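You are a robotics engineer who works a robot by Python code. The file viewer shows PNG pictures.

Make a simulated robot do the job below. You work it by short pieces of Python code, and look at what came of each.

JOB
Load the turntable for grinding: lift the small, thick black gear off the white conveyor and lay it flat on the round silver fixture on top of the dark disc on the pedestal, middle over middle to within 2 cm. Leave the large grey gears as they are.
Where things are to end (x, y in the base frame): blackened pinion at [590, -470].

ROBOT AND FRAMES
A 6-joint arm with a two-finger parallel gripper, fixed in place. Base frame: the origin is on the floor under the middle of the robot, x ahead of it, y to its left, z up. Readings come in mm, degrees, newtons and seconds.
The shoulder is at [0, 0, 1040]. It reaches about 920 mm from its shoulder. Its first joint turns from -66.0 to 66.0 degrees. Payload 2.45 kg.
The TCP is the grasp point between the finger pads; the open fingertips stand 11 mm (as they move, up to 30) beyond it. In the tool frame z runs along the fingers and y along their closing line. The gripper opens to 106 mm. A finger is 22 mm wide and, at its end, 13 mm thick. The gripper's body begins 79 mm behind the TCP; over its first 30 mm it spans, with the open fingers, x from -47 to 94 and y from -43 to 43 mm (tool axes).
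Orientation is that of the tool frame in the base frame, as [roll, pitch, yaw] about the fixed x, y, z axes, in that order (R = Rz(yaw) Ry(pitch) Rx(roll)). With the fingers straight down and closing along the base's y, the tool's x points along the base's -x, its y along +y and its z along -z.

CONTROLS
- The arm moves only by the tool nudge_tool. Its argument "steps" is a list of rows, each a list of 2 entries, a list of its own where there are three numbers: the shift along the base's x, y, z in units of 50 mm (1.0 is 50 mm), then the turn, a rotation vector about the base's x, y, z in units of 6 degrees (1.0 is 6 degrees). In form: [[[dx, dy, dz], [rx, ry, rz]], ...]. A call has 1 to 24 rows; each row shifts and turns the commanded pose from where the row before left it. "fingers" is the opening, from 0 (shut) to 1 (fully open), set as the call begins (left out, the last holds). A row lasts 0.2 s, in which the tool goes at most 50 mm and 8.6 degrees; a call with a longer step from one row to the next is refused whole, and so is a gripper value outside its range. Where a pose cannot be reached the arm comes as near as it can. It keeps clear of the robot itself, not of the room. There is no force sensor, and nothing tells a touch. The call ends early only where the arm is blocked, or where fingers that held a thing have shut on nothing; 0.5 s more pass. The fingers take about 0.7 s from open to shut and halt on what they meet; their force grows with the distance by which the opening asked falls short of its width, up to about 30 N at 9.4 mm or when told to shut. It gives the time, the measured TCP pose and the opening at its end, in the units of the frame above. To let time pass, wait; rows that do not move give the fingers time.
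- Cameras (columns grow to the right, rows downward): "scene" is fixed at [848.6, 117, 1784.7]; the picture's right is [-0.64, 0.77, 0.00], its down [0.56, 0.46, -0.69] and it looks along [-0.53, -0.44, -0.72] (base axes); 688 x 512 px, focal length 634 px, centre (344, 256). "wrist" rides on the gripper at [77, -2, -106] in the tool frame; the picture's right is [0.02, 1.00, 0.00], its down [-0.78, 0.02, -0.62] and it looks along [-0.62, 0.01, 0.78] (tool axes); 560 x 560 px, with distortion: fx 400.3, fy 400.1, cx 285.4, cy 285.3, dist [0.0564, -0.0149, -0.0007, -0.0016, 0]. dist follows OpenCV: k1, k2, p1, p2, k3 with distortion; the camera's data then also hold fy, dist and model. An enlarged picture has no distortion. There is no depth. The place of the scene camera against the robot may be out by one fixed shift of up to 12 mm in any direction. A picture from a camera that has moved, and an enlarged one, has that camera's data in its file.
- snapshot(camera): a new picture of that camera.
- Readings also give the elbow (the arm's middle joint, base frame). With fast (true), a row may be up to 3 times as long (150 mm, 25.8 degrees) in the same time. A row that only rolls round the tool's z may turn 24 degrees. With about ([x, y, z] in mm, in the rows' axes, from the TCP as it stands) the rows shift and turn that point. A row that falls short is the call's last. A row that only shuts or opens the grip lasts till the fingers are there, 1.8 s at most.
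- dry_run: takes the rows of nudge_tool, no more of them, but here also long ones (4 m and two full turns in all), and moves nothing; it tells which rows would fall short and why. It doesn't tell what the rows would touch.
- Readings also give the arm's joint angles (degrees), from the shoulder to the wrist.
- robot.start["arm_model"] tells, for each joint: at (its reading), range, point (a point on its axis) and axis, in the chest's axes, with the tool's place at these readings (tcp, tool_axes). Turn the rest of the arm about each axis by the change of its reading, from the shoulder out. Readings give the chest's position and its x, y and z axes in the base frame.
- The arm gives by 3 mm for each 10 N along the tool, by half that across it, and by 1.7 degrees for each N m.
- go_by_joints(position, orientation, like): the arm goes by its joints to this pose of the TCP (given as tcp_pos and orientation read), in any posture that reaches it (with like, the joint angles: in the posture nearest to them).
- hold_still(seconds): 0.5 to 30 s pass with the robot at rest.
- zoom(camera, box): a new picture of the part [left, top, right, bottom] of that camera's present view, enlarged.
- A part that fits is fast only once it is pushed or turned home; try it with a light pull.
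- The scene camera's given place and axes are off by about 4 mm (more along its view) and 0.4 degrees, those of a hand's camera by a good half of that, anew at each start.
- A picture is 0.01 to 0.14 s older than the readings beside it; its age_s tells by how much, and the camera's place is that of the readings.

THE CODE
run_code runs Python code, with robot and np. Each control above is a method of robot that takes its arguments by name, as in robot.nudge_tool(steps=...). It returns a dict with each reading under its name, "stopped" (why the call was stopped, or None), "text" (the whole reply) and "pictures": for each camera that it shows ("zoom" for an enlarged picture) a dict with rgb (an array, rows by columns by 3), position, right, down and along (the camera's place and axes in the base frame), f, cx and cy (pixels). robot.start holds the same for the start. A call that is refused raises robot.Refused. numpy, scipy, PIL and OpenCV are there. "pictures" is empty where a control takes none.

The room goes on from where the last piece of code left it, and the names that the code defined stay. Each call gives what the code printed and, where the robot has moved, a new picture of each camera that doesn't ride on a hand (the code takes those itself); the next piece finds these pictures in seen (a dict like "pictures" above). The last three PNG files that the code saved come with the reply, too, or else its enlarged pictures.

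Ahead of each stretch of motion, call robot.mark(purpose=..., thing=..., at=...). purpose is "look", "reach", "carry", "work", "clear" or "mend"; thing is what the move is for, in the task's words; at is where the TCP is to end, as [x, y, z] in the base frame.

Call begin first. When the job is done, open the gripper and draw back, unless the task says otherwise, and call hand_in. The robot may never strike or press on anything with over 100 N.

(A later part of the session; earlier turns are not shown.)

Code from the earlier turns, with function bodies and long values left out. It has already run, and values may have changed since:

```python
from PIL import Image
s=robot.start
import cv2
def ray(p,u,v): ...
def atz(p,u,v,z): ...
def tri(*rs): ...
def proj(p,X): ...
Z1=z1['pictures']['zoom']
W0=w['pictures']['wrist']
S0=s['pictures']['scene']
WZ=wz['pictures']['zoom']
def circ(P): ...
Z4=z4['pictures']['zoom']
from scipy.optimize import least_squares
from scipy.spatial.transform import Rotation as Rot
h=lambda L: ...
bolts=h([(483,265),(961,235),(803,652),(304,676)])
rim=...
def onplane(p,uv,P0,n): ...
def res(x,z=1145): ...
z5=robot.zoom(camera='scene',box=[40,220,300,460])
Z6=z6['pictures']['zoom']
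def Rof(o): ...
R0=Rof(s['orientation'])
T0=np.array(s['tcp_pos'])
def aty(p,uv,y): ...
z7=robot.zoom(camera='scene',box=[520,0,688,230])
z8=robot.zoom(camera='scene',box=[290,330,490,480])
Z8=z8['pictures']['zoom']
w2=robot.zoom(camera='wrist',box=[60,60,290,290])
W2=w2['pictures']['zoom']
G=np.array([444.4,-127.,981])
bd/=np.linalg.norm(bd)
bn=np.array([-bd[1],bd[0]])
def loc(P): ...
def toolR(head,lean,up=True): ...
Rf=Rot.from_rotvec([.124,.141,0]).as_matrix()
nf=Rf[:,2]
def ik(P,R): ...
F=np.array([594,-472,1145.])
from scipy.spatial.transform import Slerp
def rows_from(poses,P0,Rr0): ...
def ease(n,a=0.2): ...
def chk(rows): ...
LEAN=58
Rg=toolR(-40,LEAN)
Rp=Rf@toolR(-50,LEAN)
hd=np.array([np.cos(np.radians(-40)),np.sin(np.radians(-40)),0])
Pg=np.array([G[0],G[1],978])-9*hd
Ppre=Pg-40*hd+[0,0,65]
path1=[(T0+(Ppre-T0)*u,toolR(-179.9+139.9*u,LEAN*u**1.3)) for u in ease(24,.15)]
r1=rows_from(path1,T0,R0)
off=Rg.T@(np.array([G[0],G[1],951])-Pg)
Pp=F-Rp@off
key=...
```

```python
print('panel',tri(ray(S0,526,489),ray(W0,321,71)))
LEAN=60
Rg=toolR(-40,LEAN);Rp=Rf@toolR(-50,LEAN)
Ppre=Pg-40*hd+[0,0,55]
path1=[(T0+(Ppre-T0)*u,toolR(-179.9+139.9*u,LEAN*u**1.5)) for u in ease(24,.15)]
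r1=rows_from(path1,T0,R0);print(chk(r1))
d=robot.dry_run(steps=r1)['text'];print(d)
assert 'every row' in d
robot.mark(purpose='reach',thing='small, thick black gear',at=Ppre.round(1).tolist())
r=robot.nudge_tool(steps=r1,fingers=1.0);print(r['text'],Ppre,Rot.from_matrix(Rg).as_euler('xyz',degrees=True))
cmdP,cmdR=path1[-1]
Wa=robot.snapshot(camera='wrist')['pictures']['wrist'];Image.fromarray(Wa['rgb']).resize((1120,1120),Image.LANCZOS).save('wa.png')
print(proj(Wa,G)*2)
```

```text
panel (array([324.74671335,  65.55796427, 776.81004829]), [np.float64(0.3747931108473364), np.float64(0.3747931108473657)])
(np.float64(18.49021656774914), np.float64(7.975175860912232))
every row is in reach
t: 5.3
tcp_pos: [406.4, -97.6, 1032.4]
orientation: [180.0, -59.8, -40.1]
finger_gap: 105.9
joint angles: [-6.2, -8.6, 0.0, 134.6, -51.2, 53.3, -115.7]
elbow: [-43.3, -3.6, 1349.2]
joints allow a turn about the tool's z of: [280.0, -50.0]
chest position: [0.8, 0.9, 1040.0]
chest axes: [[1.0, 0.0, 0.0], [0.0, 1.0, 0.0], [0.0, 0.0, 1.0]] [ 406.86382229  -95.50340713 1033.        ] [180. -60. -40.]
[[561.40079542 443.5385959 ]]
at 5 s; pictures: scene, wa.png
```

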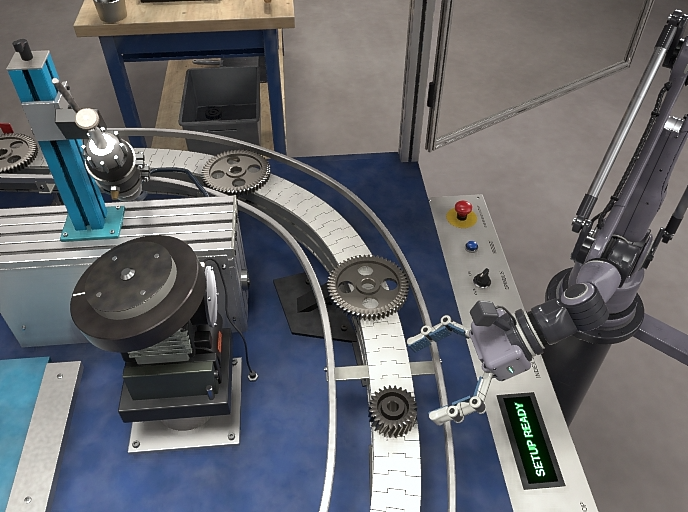

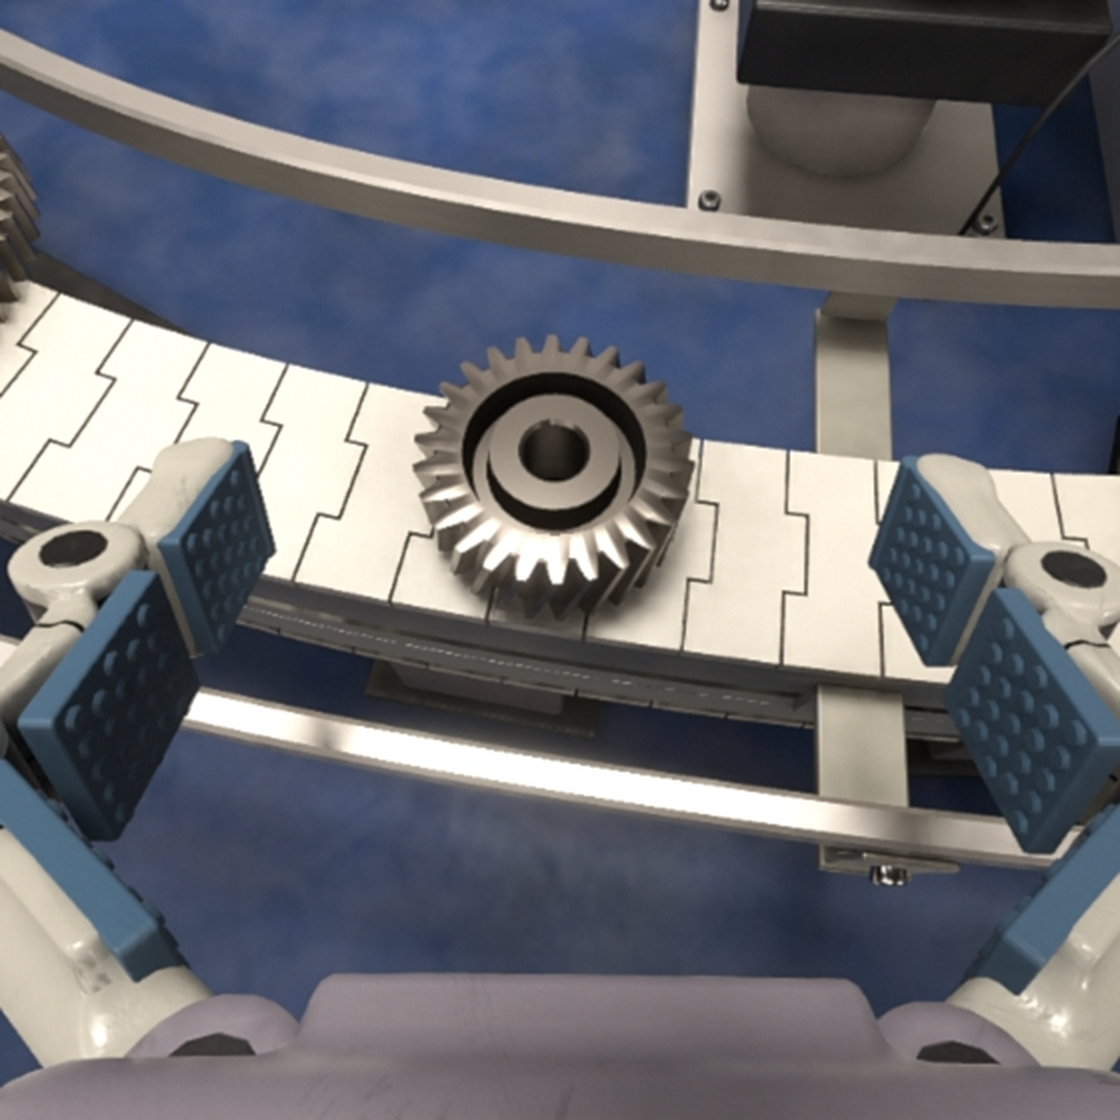

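```python
q=h([(553,450)])[0]
print(tri(ray(Wa,*q),ray(WZ,274,310)),tri(ray(Wa,*q),ray(Z1,333,233)),tri(ray(Wa,*q),ray(WZ,274,310),ray(Z1,333,233)))
tipsA=h([(553,335),(583,338),(612,346),(639,361),(662,381),(680,406),(690,434),(693,464),(689,494),(676,522),(654,548),(626,567),(593,578),(558,583),(521,580),(487,568),(458,550),(435,526),(420,498),(413,468),(415,438),(424,409),(440,384),(462,364),(489,348),(520,339)])
for z in (975,978,981,984): print(z,circ([atz(Wa,*t,z) for t in tipsA]))
for a,b,c in [((789,451),(201,82),(366,527)),((780,664),(439,70),(511,371))]:
    print(tri(ray(Wa,*h([a])[0]),ray(Z1,*b)),tri(ray(Wa,*h([a])[0]),ray(W2,*h([c])[0])))
for z in (955,965,975): print(z,[loc(atz(Wa,*t,z)) for t in h([(560,773),(860,822),(560,192),(860,240)])])
print('plate bolts',tri(ray(Wa,*h([(710,199)])[0]),ray(z5['pictures']['zoom'],*h([(950,919)])[0])),tri(ray(Wa,*h([(720,1)])[0]),ray(z5['pictures']['zoom'],*h([(541,953)])[0])))
Rn=Rof(r['orientation']);Tn=np.array(r['tcp_pos'])
z9=robot.zoom(camera='scene',box=[385,295,565,435]);Z9=z9['pictures']['zoom']
im=cv2.resize(Z9['rgb'],(1376,1024),interpolation=cv2.INTER_CUBIC)
for p in [(11,53,11),(11,-53,11),(-11,53,11),(-11,-53,11),(11,53,-19),(11,-53,-19)]:
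    u=proj(Z9,Tn+Rn@np.array(p))[0]*2+.5;cv2.circle(im,(int(u[0]),int(u[1])),4,(255,0,0),-1)
Image.fromarray(im).save('z9.png')
```

```text
(array([ 447.78915813, -126.88812881,  973.53050062]), [np.float64(0.07038713121854788), np.float64(0.07038713121863036)]) (array([ 444.71279841, -126.81317685,  980.988518  ]), [np.float64(2.4207224722106413), np.float64(2.4207224722106044)]) (array([ 444.56141152, -126.24824435,  980.66630818]), [np.float64(1.8051625104937365), np.float64(1.294615794243867), np.float64(3.051785385335584)])
975 (array([ 446.6, -126.3]), np.float64(35.4), np.float64(0.15))
978 (array([ 445.3, -125.2]), np.float64(34.8), np.float64(0.15))
981 (array([ 444. , -124.1]), np.float64(34.2), np.float64(0.15))
984 (array([ 442.6, -123. ]), np.float64(33.6), np.float64(0.15))
(array([ 415.25524139, -191.66895548,  948.76528153]), [np.float64(2.3993349932482744), np.float64(2.399334993248334)]) (array([ 415.56710199, -188.83132599,  948.85662311]), [np.float64(0.08725236650159694), np.float64(0.08725236650168822)])
(array([ 371.67332265, -143.78591175,  950.6969955 ]), [np.float64(2.5105911584466405), np.float64(2.510591158446482)]) (array([ 372.00551834, -141.99013856,  948.56267973]), [np.float64(0.04758366650881745), np.float64(0.047583666508887956)])
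955 [array([-10.5,  74.6]), array([-82. ,  75.4]), array([  15.7, -106. ]), array([ -80. , -100.9])]
965 [array([-10.6,  75.8]), array([-78.5,  76.7]), array([ 14.2, -95.6]), array([-76.6, -90.7])]
975 [array([-10.8,  77.1]), array([-75. ,  77.9]), array([ 12.8, -85.2]), array([-73.2, -80.6])]
plate bolts (array([ 581.08051771, -346.26044476,  823.32541164]), [np.float64(3.3624580586443242), np.float64(3.3624580586440893)]) (array([ 691.04046717, -457.09616166,  820.87855217]), [np.float64(3.705220229524121), np.float64(3.7052202295242163)])
at 5 s; pictures: z9.png
```

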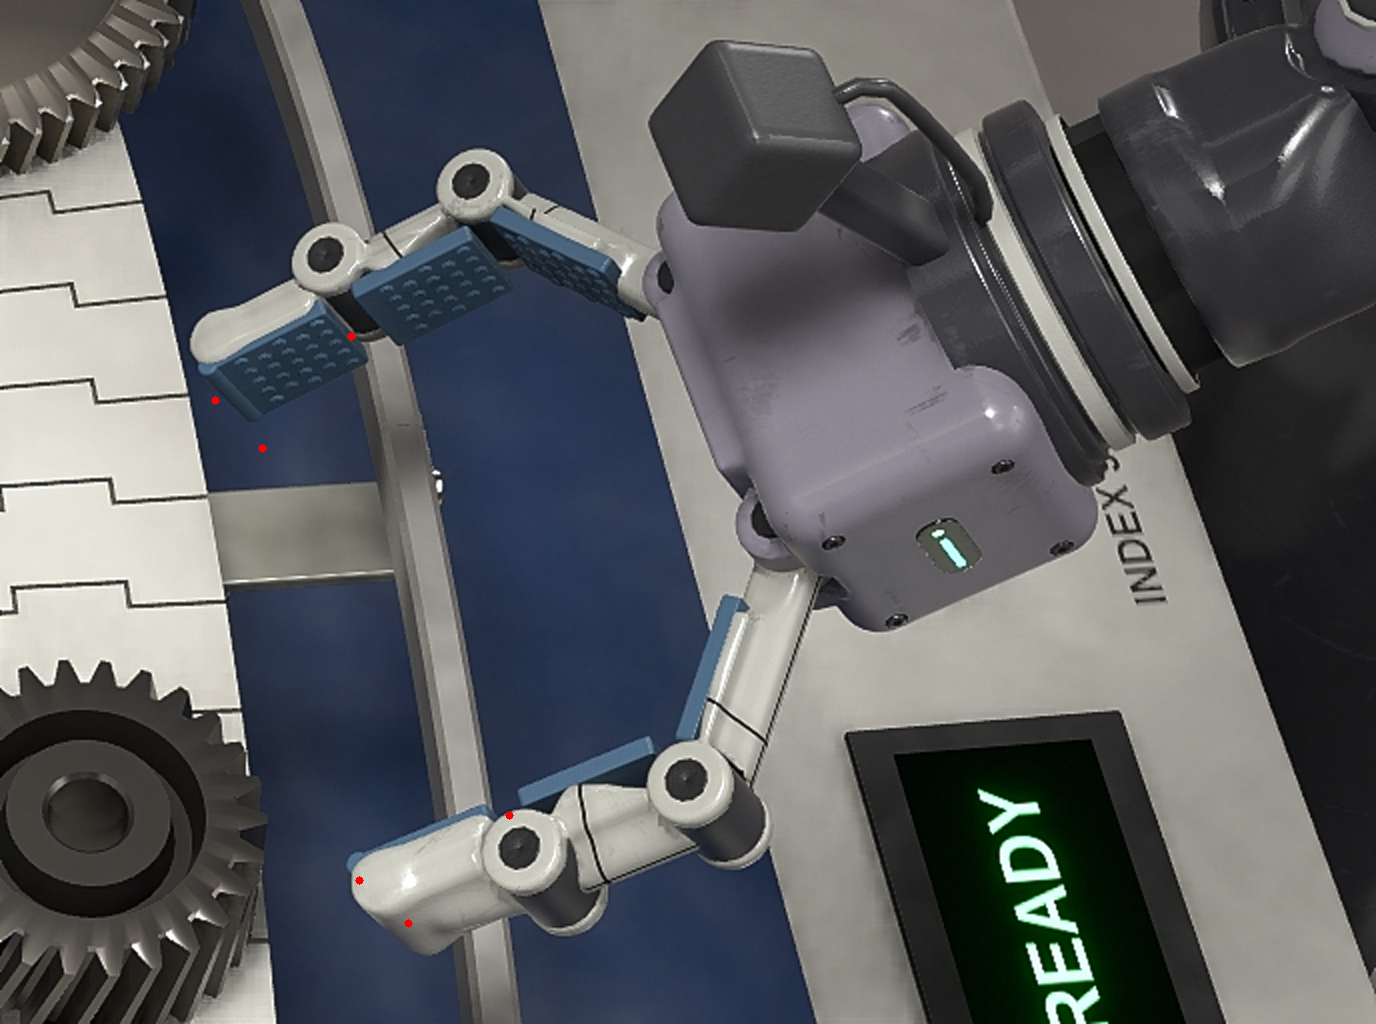

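```python
G=np.array([445.2,-125.4,978.7])
Pg=np.array([G[0],G[1],976.5])-9.5*hd
def bez(ctrl,u):
    c=[np.array(p,float) for p in ctrl]
    while len(c)>1: c=[a+(b-a)*u for a,b in zip(c,c[1:])]
    return c[0]
path=[(bez([Tn,Pg-8*hd+[0,0,22],Pg],u),Rg) for u in ease(8,.35)]
rows=rows_from(path,Tn,Rg)
robot.mark(purpose='reach',thing='small, thick black gear',at=Pg.round(1).tolist())
r=robot.nudge_tool(steps=rows);print(r['text'],Pg)
Wb=robot.snapshot(camera='wrist')['pictures']['wrist'];Image.fromarray(Wb['rgb']).resize((1120,1120),Image.LANCZOS).save('wb.png')
rb=r
if r['stopped'] is None and np.linalg.norm(np.array(r['tcp_pos'])-Pg)<3.5:
    r=robot.nudge_tool(steps=[[[0,0,0],[0,0,0]]],fingers=0.0);print(r['text'])
    Wc=robot.snapshot(camera='wrist')['pictures']['wrist'];Image.fromarray(Wc['rgb']).resize((1120,1120),Image.LANCZOS).save('wc.png')
    Z10=robot.zoom(camera='scene',box=[340,340,500,470])['pictures']['zoom'];Image.fromarray(Z10['rgb']).resize((1376,1024),Image.LANCZOS).save('z10.png')
    rc=r
```

```text
t: 7.2
tcp_pos: [437.0, -119.0, 973.4]
orientation: [180.0, -60.0, -40.1]
finger_gap: 105.9
joint angles: [-1.5, 11.1, 0.0, 153.5, -48.9, 49.7, -119.5]
elbow: [58.8, 1.3, 1345.8]
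joints allow a turn about the tool's z of: [290.0, -50.0]
chest position: [0.8, 0.9, 1040.0]
chest axes: [[1.0, 0.0, 0.0], [0.0, 1.0, 0.0], [0.0, 0.0, 1.0]] [ 437.92257779 -119.29351771  976.5       ]
t: 8.2
tcp_pos: [436.7, -118.9, 973.6]
orientation: [179.8, -59.9, -39.9]
finger_gap: 69.5
joint angles: [-1.5, 11.1, 0.0, 153.5, -49.0, 49.8, -119.4]
elbow: [58.8, 1.3, 1345.8]
joints allow a turn about the tool's z of: [290.0, -50.0]
chest position: [0.8, 0.9, 1040.0]
chest axes: [[1.0, 0.0, 0.0], [0.0, 1.0, 0.0], [0.0, 0.0, 1.0]]
at 8 s; pictures: scene, wb.png, wc.png, z10.png
```

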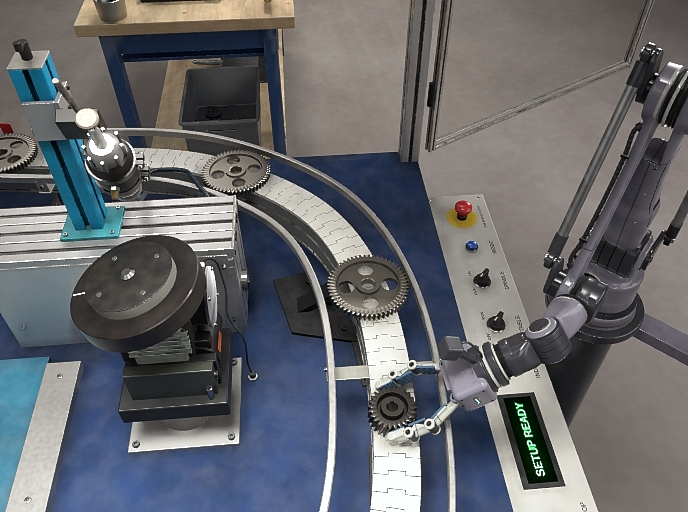

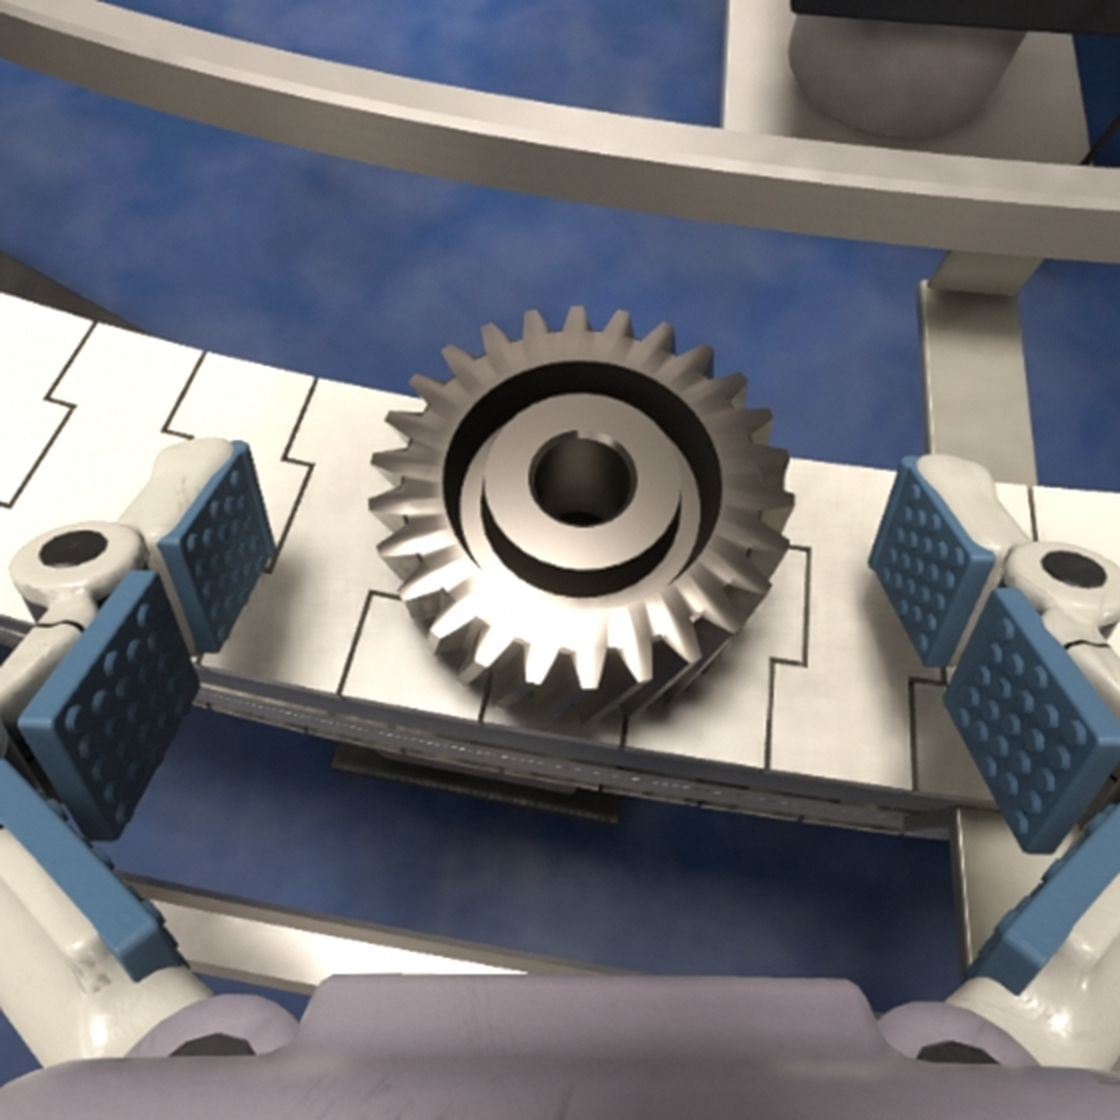

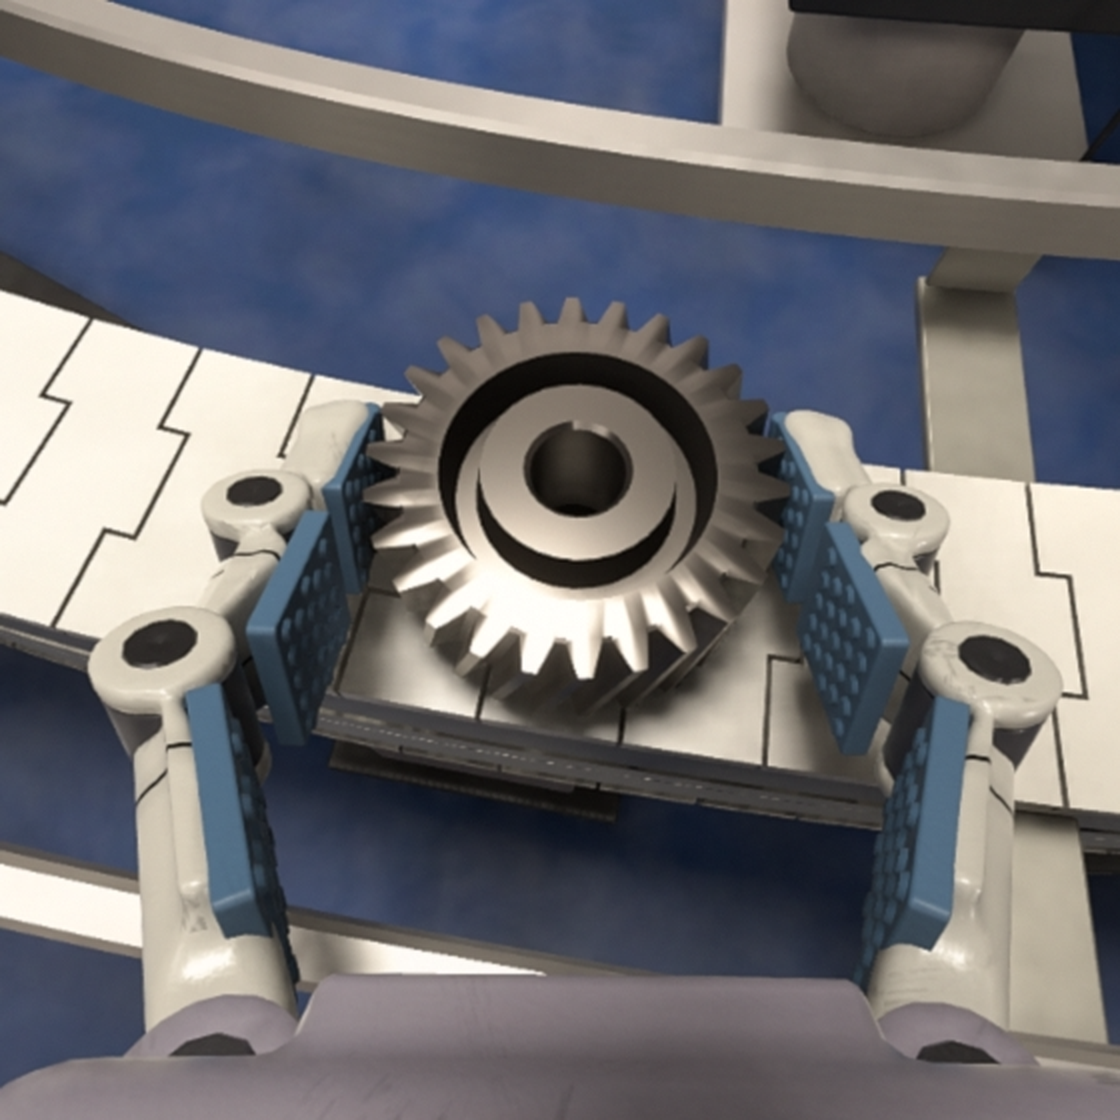

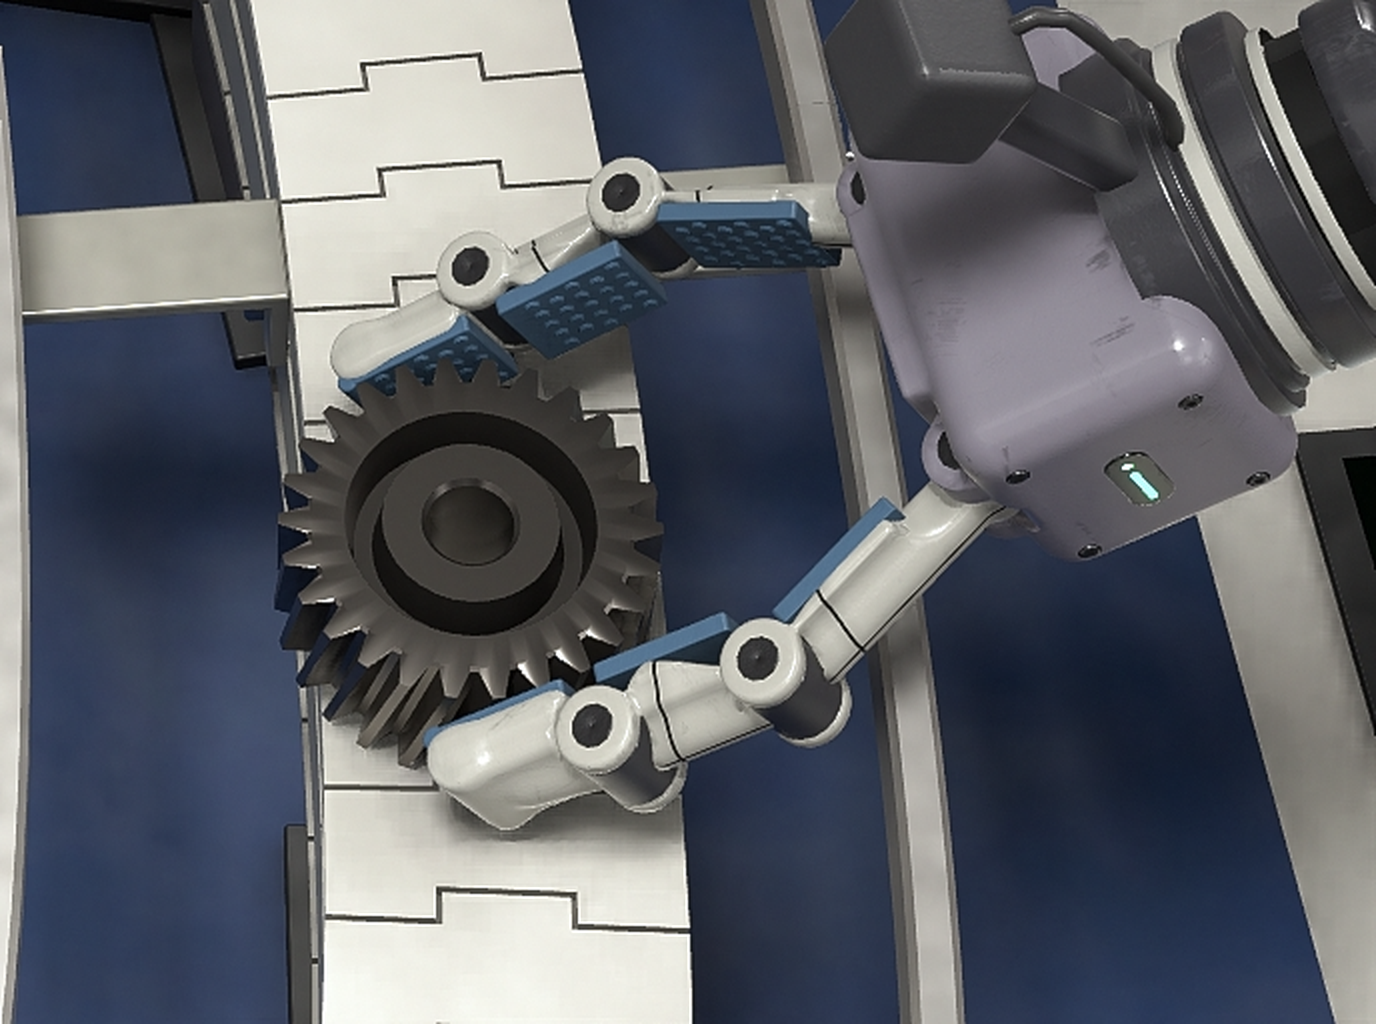

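```python
Tc=np.array(rc['tcp_pos']);Rc=Rof(rc['orientation'])
Ph=np.array([538,-375,1226.])
sl=Slerp([0,1],Rot.from_matrix([Rg,Rp]))
ss=lambda u,a,b:(lambda t:t*t*(3-2*t))(np.clip((u-a)/(b-a),0,1))
path=[(bez([Tc,Tc+[0,0,150],[462,-215,1245],Ph],u),sl(ss(u,.15,1)).as_matrix()) for u in ease(20,.25)]
rows=rows_from(path,Tc,Rg);print(chk(rows))
d=robot.dry_run(steps=rows)['text'];print(d);assert 'every row' in d
robot.mark(purpose='carry',thing='small, thick black gear',at=Ph.tolist())
r=robot.nudge_tool(steps=rows);print(r['text'],Rot.from_matrix(Rp).as_euler('xyz',degrees=True));rd=r
Wd=robot.snapshot(camera='wrist')['pictures']['wrist'];Image.fromarray(Wd['rgb']).resize((1120,1120),Image.LANCZOS).save('wd.png')
print(proj(Wd,F)*2)
```

```text
(np.float64(29.672964526106398), np.float64(1.7173238192647444))
every row is in reach
t: 12.5
tcp_pos: [539.3, -374.9, 1227.2]
orientation: [177.9, -49.3, -48.3]
finger_gap: 69.5
joint angles: [29.3, 20.6, 0.0, 81.6, -23.3, 45.1, -150.3]
elbow: [94.0, -56.0, 1331.1]
joints allow a turn about the tool's z of: [320.0, -20.0]
chest position: [0.9, 0.8, 1040.0]
chest axes: [[1.0, 0.0, -0.0001], [0.0, 1.0, 0.0001], [0.0001, -0.0001, 1.0]] [177.5249207  -49.33535788 -47.97192204]
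[[638.89372381 239.47871445]]
at 13 s; pictures: scene, wd.png
```

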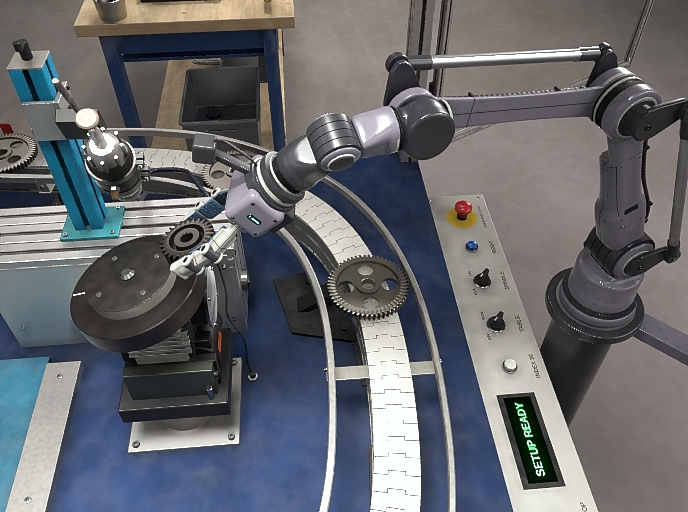

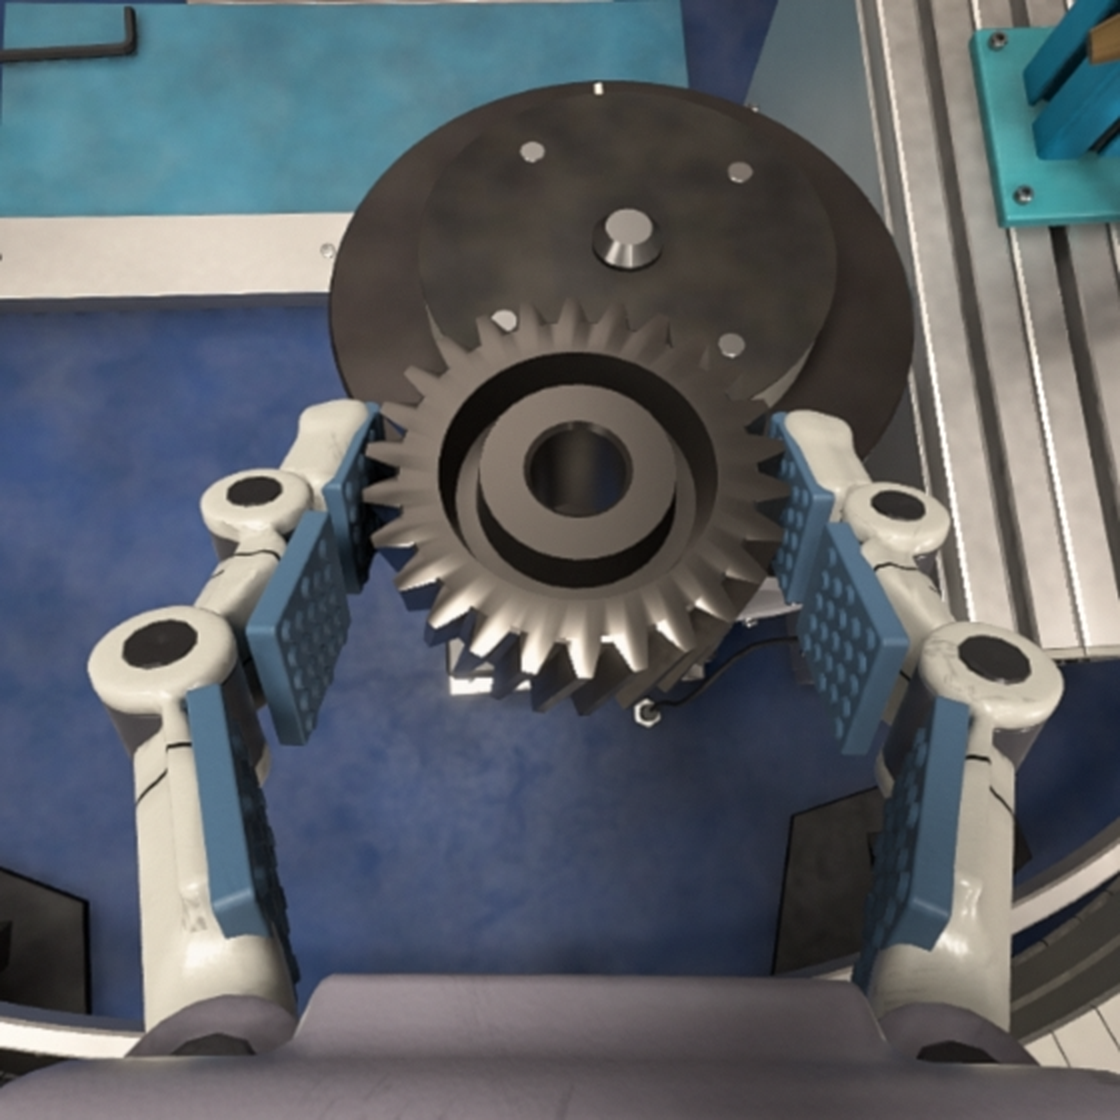

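```python
We=robot.zoom(camera='wrist',box=[205,30,425,250])['pictures']['zoom'];Image.fromarray(We['rgb']).resize((1120,1120),Image.LANCZOS).save('we.png')
Wf=robot.zoom(camera='wrist',box=[160,125,420,385])['pictures']['zoom'];Image.fromarray(Wf['rgb']).resize((1120,1120),Image.LANCZOS).save('wf.png')
Z11=robot.zoom(camera='scene',box=[90,190,250,310])['pictures']['zoom'];Image.fromarray(Z11['rgb']).resize((1376,1024),Image.LANCZOS).save('z11.png')
bw=h([(740,172),(731,345),(504,320),(532,151)])
for a,b in zip(bolts,bw): print(tri(ray(Z4,*a),ray(Wd,*b)))
print('nozzle',tri(ray(Z6,*h([(535,788)])[0]),ray(Wd,*h([(1090,45)])[0])))
```

```text
(array([ 588.1035131 , -514.22993904, 1141.58702117]), [np.float64(2.601758619618201), np.float64(2.60175861961826)])
(array([ 553.45812755, -460.93075503, 1155.93788117]), [np.float64(2.2247668589210865), np.float64(2.2247668589213023)])
(array([ 605.12675518, -426.66529908, 1151.55071731]), [np.float64(1.884276987862598), np.float64(1.8842769878625076)])
(array([ 640.19604048, -478.5658397 , 1138.74575069]), [np.float64(2.3831010489787214), np.float64(2.383101048978694)])
nozzle (array([ 531.67834077, -577.08946752, 1176.362545  ]), [np.float64(2.5107739110782483), np.float64(2.5107739110783354)])
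at 13 s; pictures: we.png, wf.png, z11.png
```

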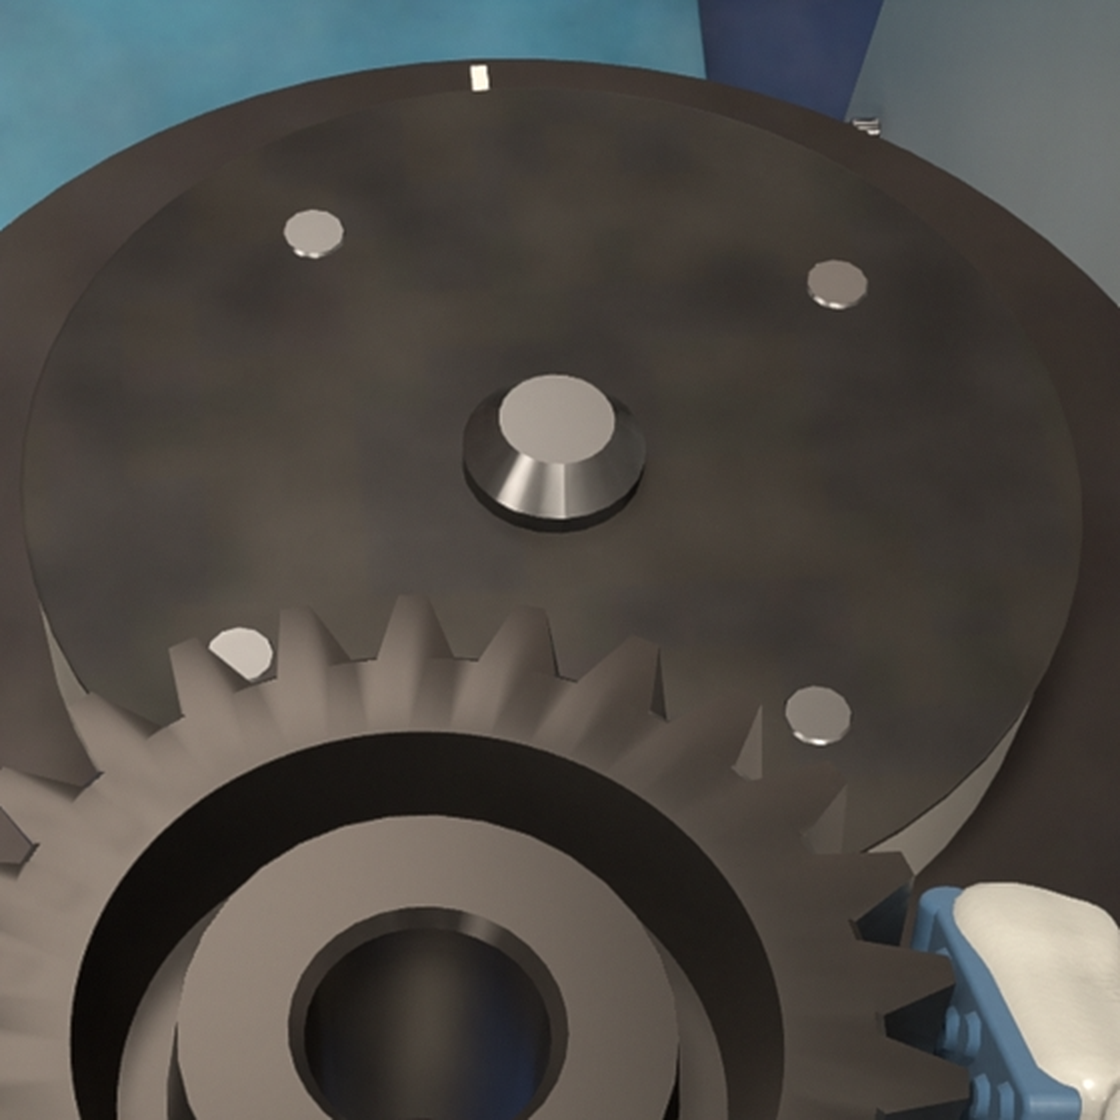

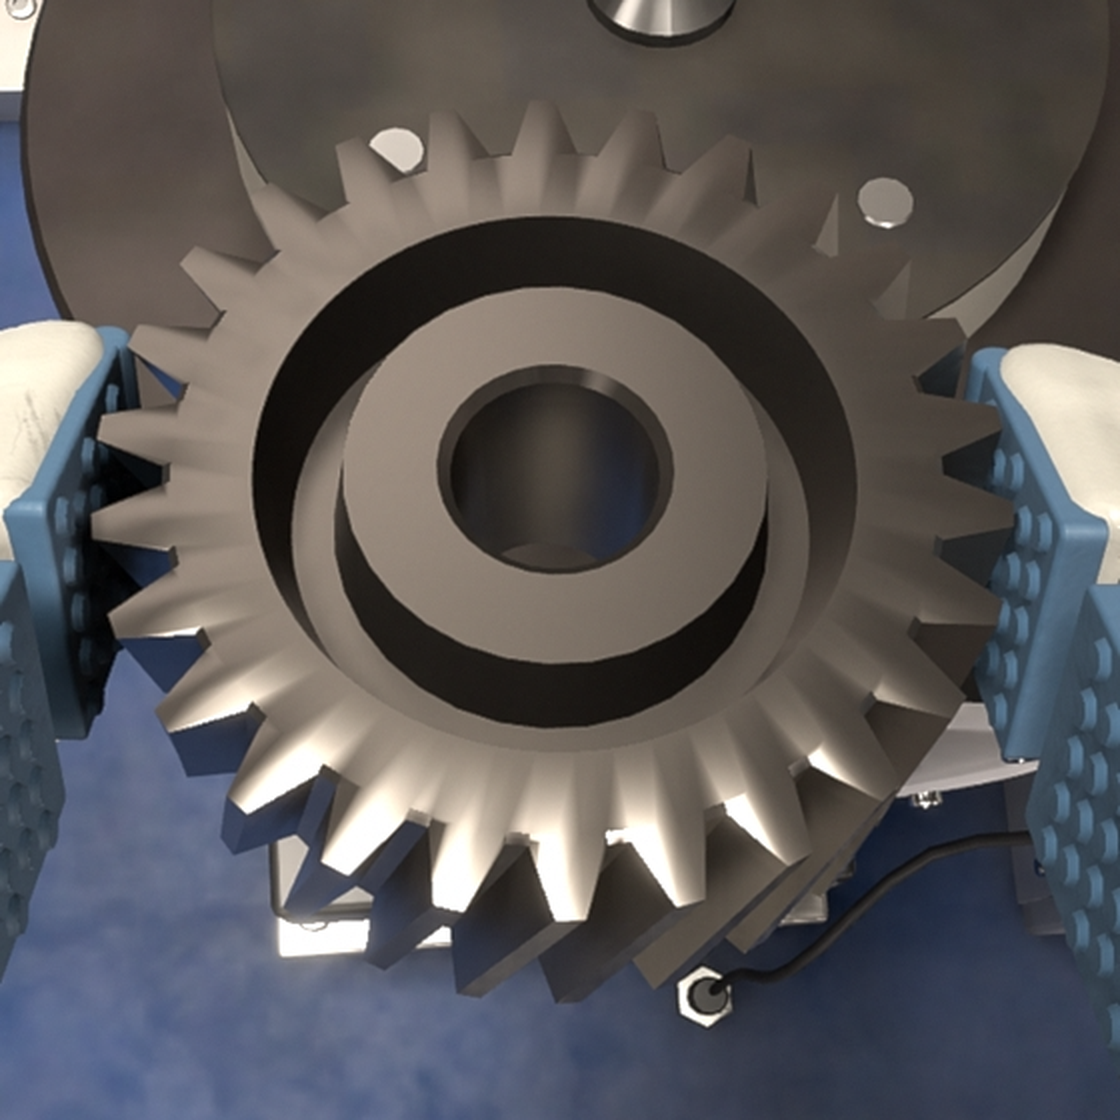

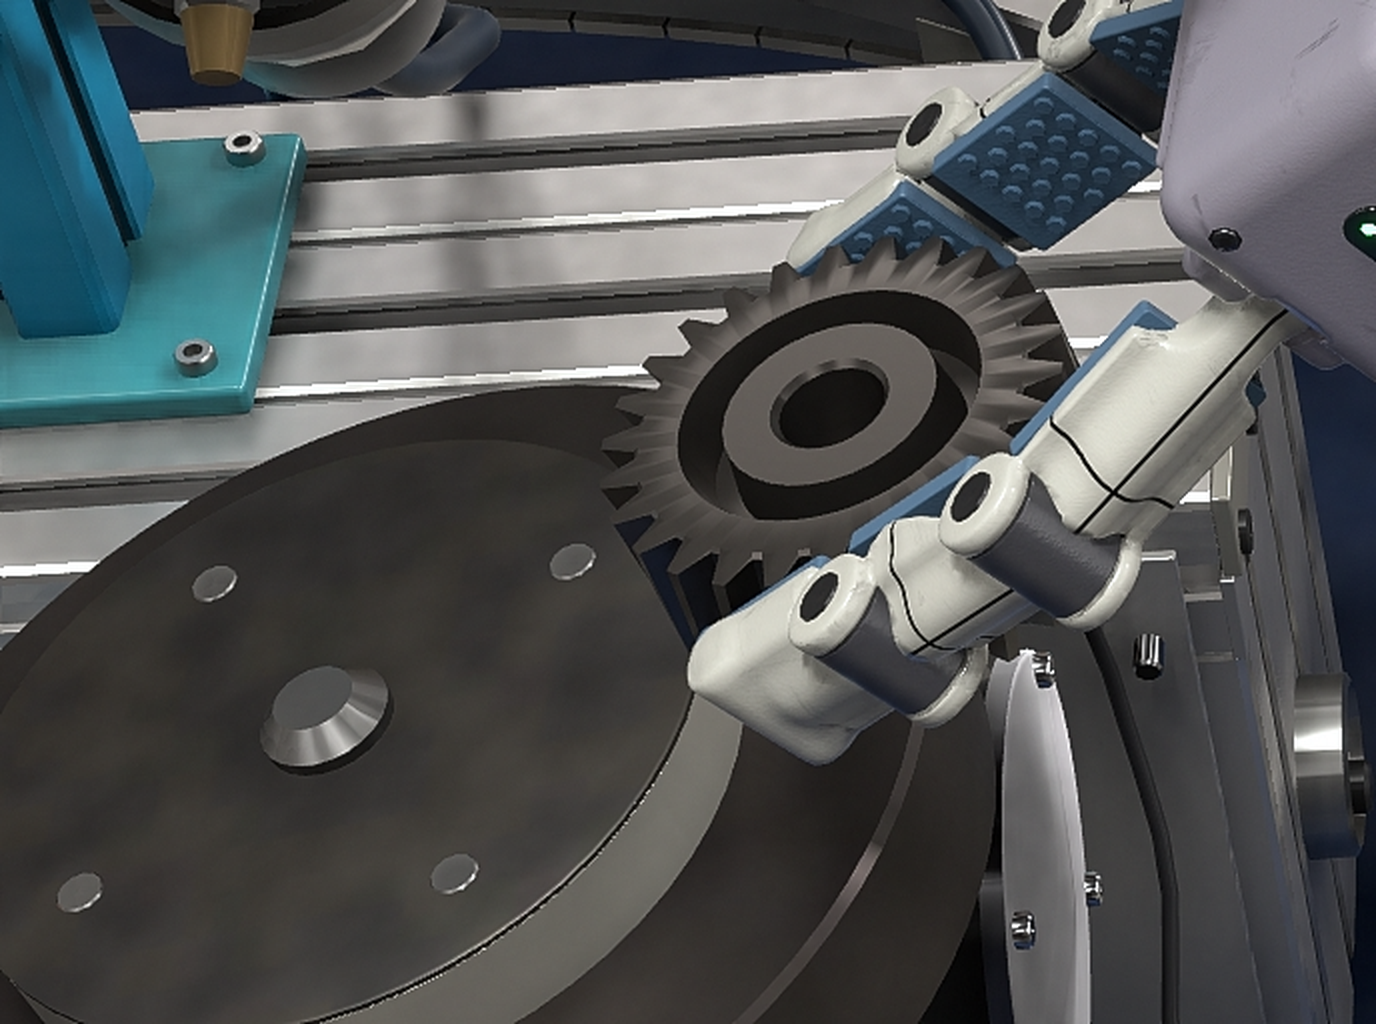

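```python
tipsF=h([(541,101),(644,110),(739,138),(827,186),(901,251),(961,329),(1000,419),(1013,515),(1001,613),(959,707),(888,790),(796,860),(688,904),(569,921),(447,909),(335,869),(238,804),(162,722),(113,625),(94,527),(100,428),(134,337),(188,255),(260,189),(347,141),(443,112)])
botF=h([(469,996),(567,1002),(379,966),(663,986)])
tipsS=h([(604,489),(603,446),(620,402),(646,361),(684,323),(731,290),(781,264),(836,246),(887,238),(936,239),(980,249),(1016,267),(1043,296),(1057,329),(1062,365),(676,573),(720,584)])
bwe=h([(837,283),(818,714),(240,653),(314,232)])
rimW=h([(22,490),(50,345),(130,240),(480,90),(1081,520),(1060,640),(1000,750),(900,830),(40,605)])
def camadj(p,dx,dr):
    R=Rot.from_rotvec(dr).as_matrix();q=dict(p);q['position']=p['position']+dx
    for k in('right','down','along'): q[k]=R@p[k]
    return q
def res2(x,RG):
    dx,dr=x[:3],x[3:6];Cg=x[6:9];Rg_=Rot.from_rotvec([x[9],x[10],0]).as_matrix();ph=x[11]
    Cf=x[12:15];Rf_=Rot.from_rotvec([x[15],x[16],0]).as_matrix();rb_,rr,pa=x[17:20]
    A=camadj(Z11,dx,dr);B=camadj(Z4,dx,dr);o=[]
    for i,t in enumerate(tipsF):
        a=ph-i*2*np.pi/26;o+=list((proj(Wf,Cg+Rg_@[RG*np.cos(a),RG*np.sin(a),0])[0]-t))
    for t in tipsS:o.append(3*(np.linalg.norm(onplane(A,t,Cg,Rg_[:,2])-Cg)-RG))
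    o+=list(proj(A,Cg)[0]-h([(830,403)])[0])
    for i in range(4):
        a=pa-i*np.pi/2;X=Cf+Rf_@[rb_*np.cos(a),rb_*np.sin(a),.7]
        o+=list(proj(B,X)[0]-bolts[i]);o+=list(proj(We,X)[0]-bwe[i])
    for t in rim:o.append(2*(np.linalg.norm(onplane(B,t,Cf,Rf_[:,2])-Cf)-rr))
    for t in rimW:o.append(2*(np.linalg.norm(onplane(We,t,Cf,Rf_[:,2])-Cf)-rr))
    return o+list(dx/8)+list(dr/np.radians(.5))
x0=[0,0,0,0,0,0,546,-383,1230,.124,.141,np.radians(-48),596,-470,1146,.124,.141,45,61,-1.755]
for RG in (34.75,35.):
    f=least_squares(res2,x0,args=(RG,),loss='soft_l1');x=f.x
    ng=Rot.from_rotvec([x[9],x[10],0]).as_matrix()[:,2];nF=Rot.from_rotvec([x[15],x[16],0]).as_matrix()[:,2]
    Cg=x[6:9];Cf=x[12:15]
    th=least_squares(lambda t:[np.linalg.norm(onplane(Wf,q,Cg-t[0]*ng,ng)-(Cg-t[0]*ng))-RG for q in botF],[30]).x
    print(RG,np.std(f.fun).round(2),x[:3].round(1),np.degrees(x[3:6]).round(2),'gear',Cg.round(1),ng.round(3),'fix',Cf.round(1),nF.round(3),x[17:19].round(1),'thick',th)
    hb=least_squares(lambda t:proj(We,Cf+t[0]*nF)[0]-h([(557,418)])[0],[6]);print('boss',hb.x,hb.fun,np.linalg.norm(onplane(We,h([(463,450)])[0],Cf+2*nF,nF)-Cf-2*nF),np.linalg.norm(onplane(We,h([(499,418)])[0],Cf+hb.x*nF,nF)-Cf-hb.x*nF))
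    print('bore',np.linalg.norm(onplane(Wf,h([(437,468)])[0],Cg,ng)-Cg),np.linalg.norm(onplane(Wf,h([(451,473)])[0],Cg-ng,ng)-Cg+ng))
    Td=np.array(rd['tcp_pos']);Rd=Rof(rd['orientation'])
    print('in tool',Rd.T@(Cg-Td),Rd.T@ng,' at pick:',Tc+Rc@Rd.T@(Cg-Td),Rc@Rd.T@ng)
```

```text
34.75 0.54 [1.  5.8 3.2] [ 0.19 -0.22 -0.03] gear [ 547.1 -384.5 1228.9] [ 0.129 -0.125  0.984] fix [ 597.3 -471.4 1139.4] [ 0.139 -0.129  0.982] [45.4 61.8] thick [29.24105941]
boss [7.11192022] [0.18635872 0.02071815] 10.49558826646278 6.6320464793441944
bore 8.92676351110576 7.897388943174877
in tool [9.31250794 0.26245765 8.2995445 ] [ 0.86255087  0.0048909  -0.50594672]  at pick: [ 445.60385562 -126.72465386  977.49490361] [-5.95844290e-03  9.08865380e-04  9.99981835e-01]
35.0 0.56 [3.2 9.1 6. ] [ 0.18 -0.22 -0.02] gear [ 547.3 -384.8 1228. ] [ 0.129 -0.125  0.984] fix [ 597.9 -472.3 1137.9] [ 0.139 -0.129  0.982] [45.7 62.3] thick [29.44668519]
boss [7.15742498] [0.18246261 0.02026856] 10.567280550976733 6.677027378720708
bore 8.99137895285048 7.9541135638658655
in tool [8.81818251 0.28070375 9.1156585 ] [ 0.86256225  0.00498604 -0.50592639]  at pick: [ 445.94175758 -127.03468079  976.65798176] [-6.00186758e-03  8.21067134e-04  9.99981652e-01]
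at 13 s; pictures: none, as the robot has not moved
```

```python
f=least_squares(res2,x0,args=(34.8,),loss='soft_l1');x=f.x;xb=x.copy()
ng=Rot.from_rotvec([x[9],x[10],0]).as_matrix()[:,2];nF=Rot.from_rotvec([x[15],x[16],0]).as_matrix()[:,2]
Cg=x[6:9].copy();Cf=x[12:15].copy();TH=29.3
offb=Rd.T@(Cg-TH*ng-Td);ngt=Rd.T@ng
dR=Rot.from_rotvec(np.cross(ng,nF)).as_matrix();Rfin=dR@Rd
Pfin=Cf-Rfin@offb;print(Pfin)
sl=Slerp([0,1],Rot.from_matrix([Rd,Rfin]))
path=[(bez([Td,Pfin+32*nF+[-12,20,0],Pfin+25*nF,Pfin+11*nF],u),sl(min(u,1)).as_matrix()) for u in ease(12,.3)]
rows=rows_from(path,Td,Rd);print(chk(rows))
d=robot.dry_run(steps=rows)['text'];print(d);assert 'every row' in d
robot.mark(purpose='carry',thing='small, thick black gear',at=Pfin.round(1).tolist())
r=robot.nudge_tool(steps=rows);print(r['text'],path[-1][0]);re_=r
def rel(r):
    T=np.array(r['tcp_pos']);R=Rof(r['orientation']);e=T+R@offb-Cf
    return 'height',round(e@nF,1),'side',(e-(e@nF)*nF).round(1),'tilt',np.degrees(np.cross(R@ngt,nF)).round(2)
print(rel(r))
Wg=robot.snapshot(camera='wrist')['pictures']['wrist'];Image.fromarray(Wg['rgb']).resize((1120,1120),Image.LANCZOS).save('wg.png')
Z12=robot.zoom(camera='scene',box=[68,215,188,305])['pictures']['zoom'];Image.fromarray(Z12['rgb']).resize((1376,1024),Image.LANCZOS).save('z12.png')
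RF=Rot.from_rotvec([x[15],x[16],0]).as_matrix()
BX=np.array([Cf+RF@[x[17]*np.cos(x[19]-i*np.pi/2),x[17]*np.sin(x[19]-i*np.pi/2),.7] for i in range(4)])
print(proj(Wg,BX)*2+.5)
```

```text
[ 593.66469478 -465.72772359 1166.53690057]
(np.float64(22.939547899266444), np.float64(0.07149229162083927))
every row is in reach
t: 15.1
tcp_pos: [595.0, -466.4, 1176.6]
orientation: [177.3, -49.0, -47.9]
finger_gap: 69.5
joint angles: [34.3, 41.8, 0.0, 79.5, -18.8, 43.8, -157.1]
elbow: [175.7, -115.4, 1271.7]
joints allow a turn about the tool's z of: [330.0, -10.0]
chest position: [0.9, 0.8, 1040.0]
chest axes: [[1.0, 0.0, -0.0001], [0.0, 1.0, 0.0001], [0.0001, -0.0001, 1.0]] [ 595.19090926 -467.14463937 1177.33796621]
('height', np.float64(10.2), 'side', array([-0.1,  0.5,  0.1]), 'tilt', array([ 0.27,  0.07, -0.03]))
[[735.27756564 431.66161506]
 [724.26692758 718.21130375]
 [393.94519903 681.05312771]
 [448.27828568 400.66955503]]
at 15 s; pictures: scene, wg.png, z12.png
```

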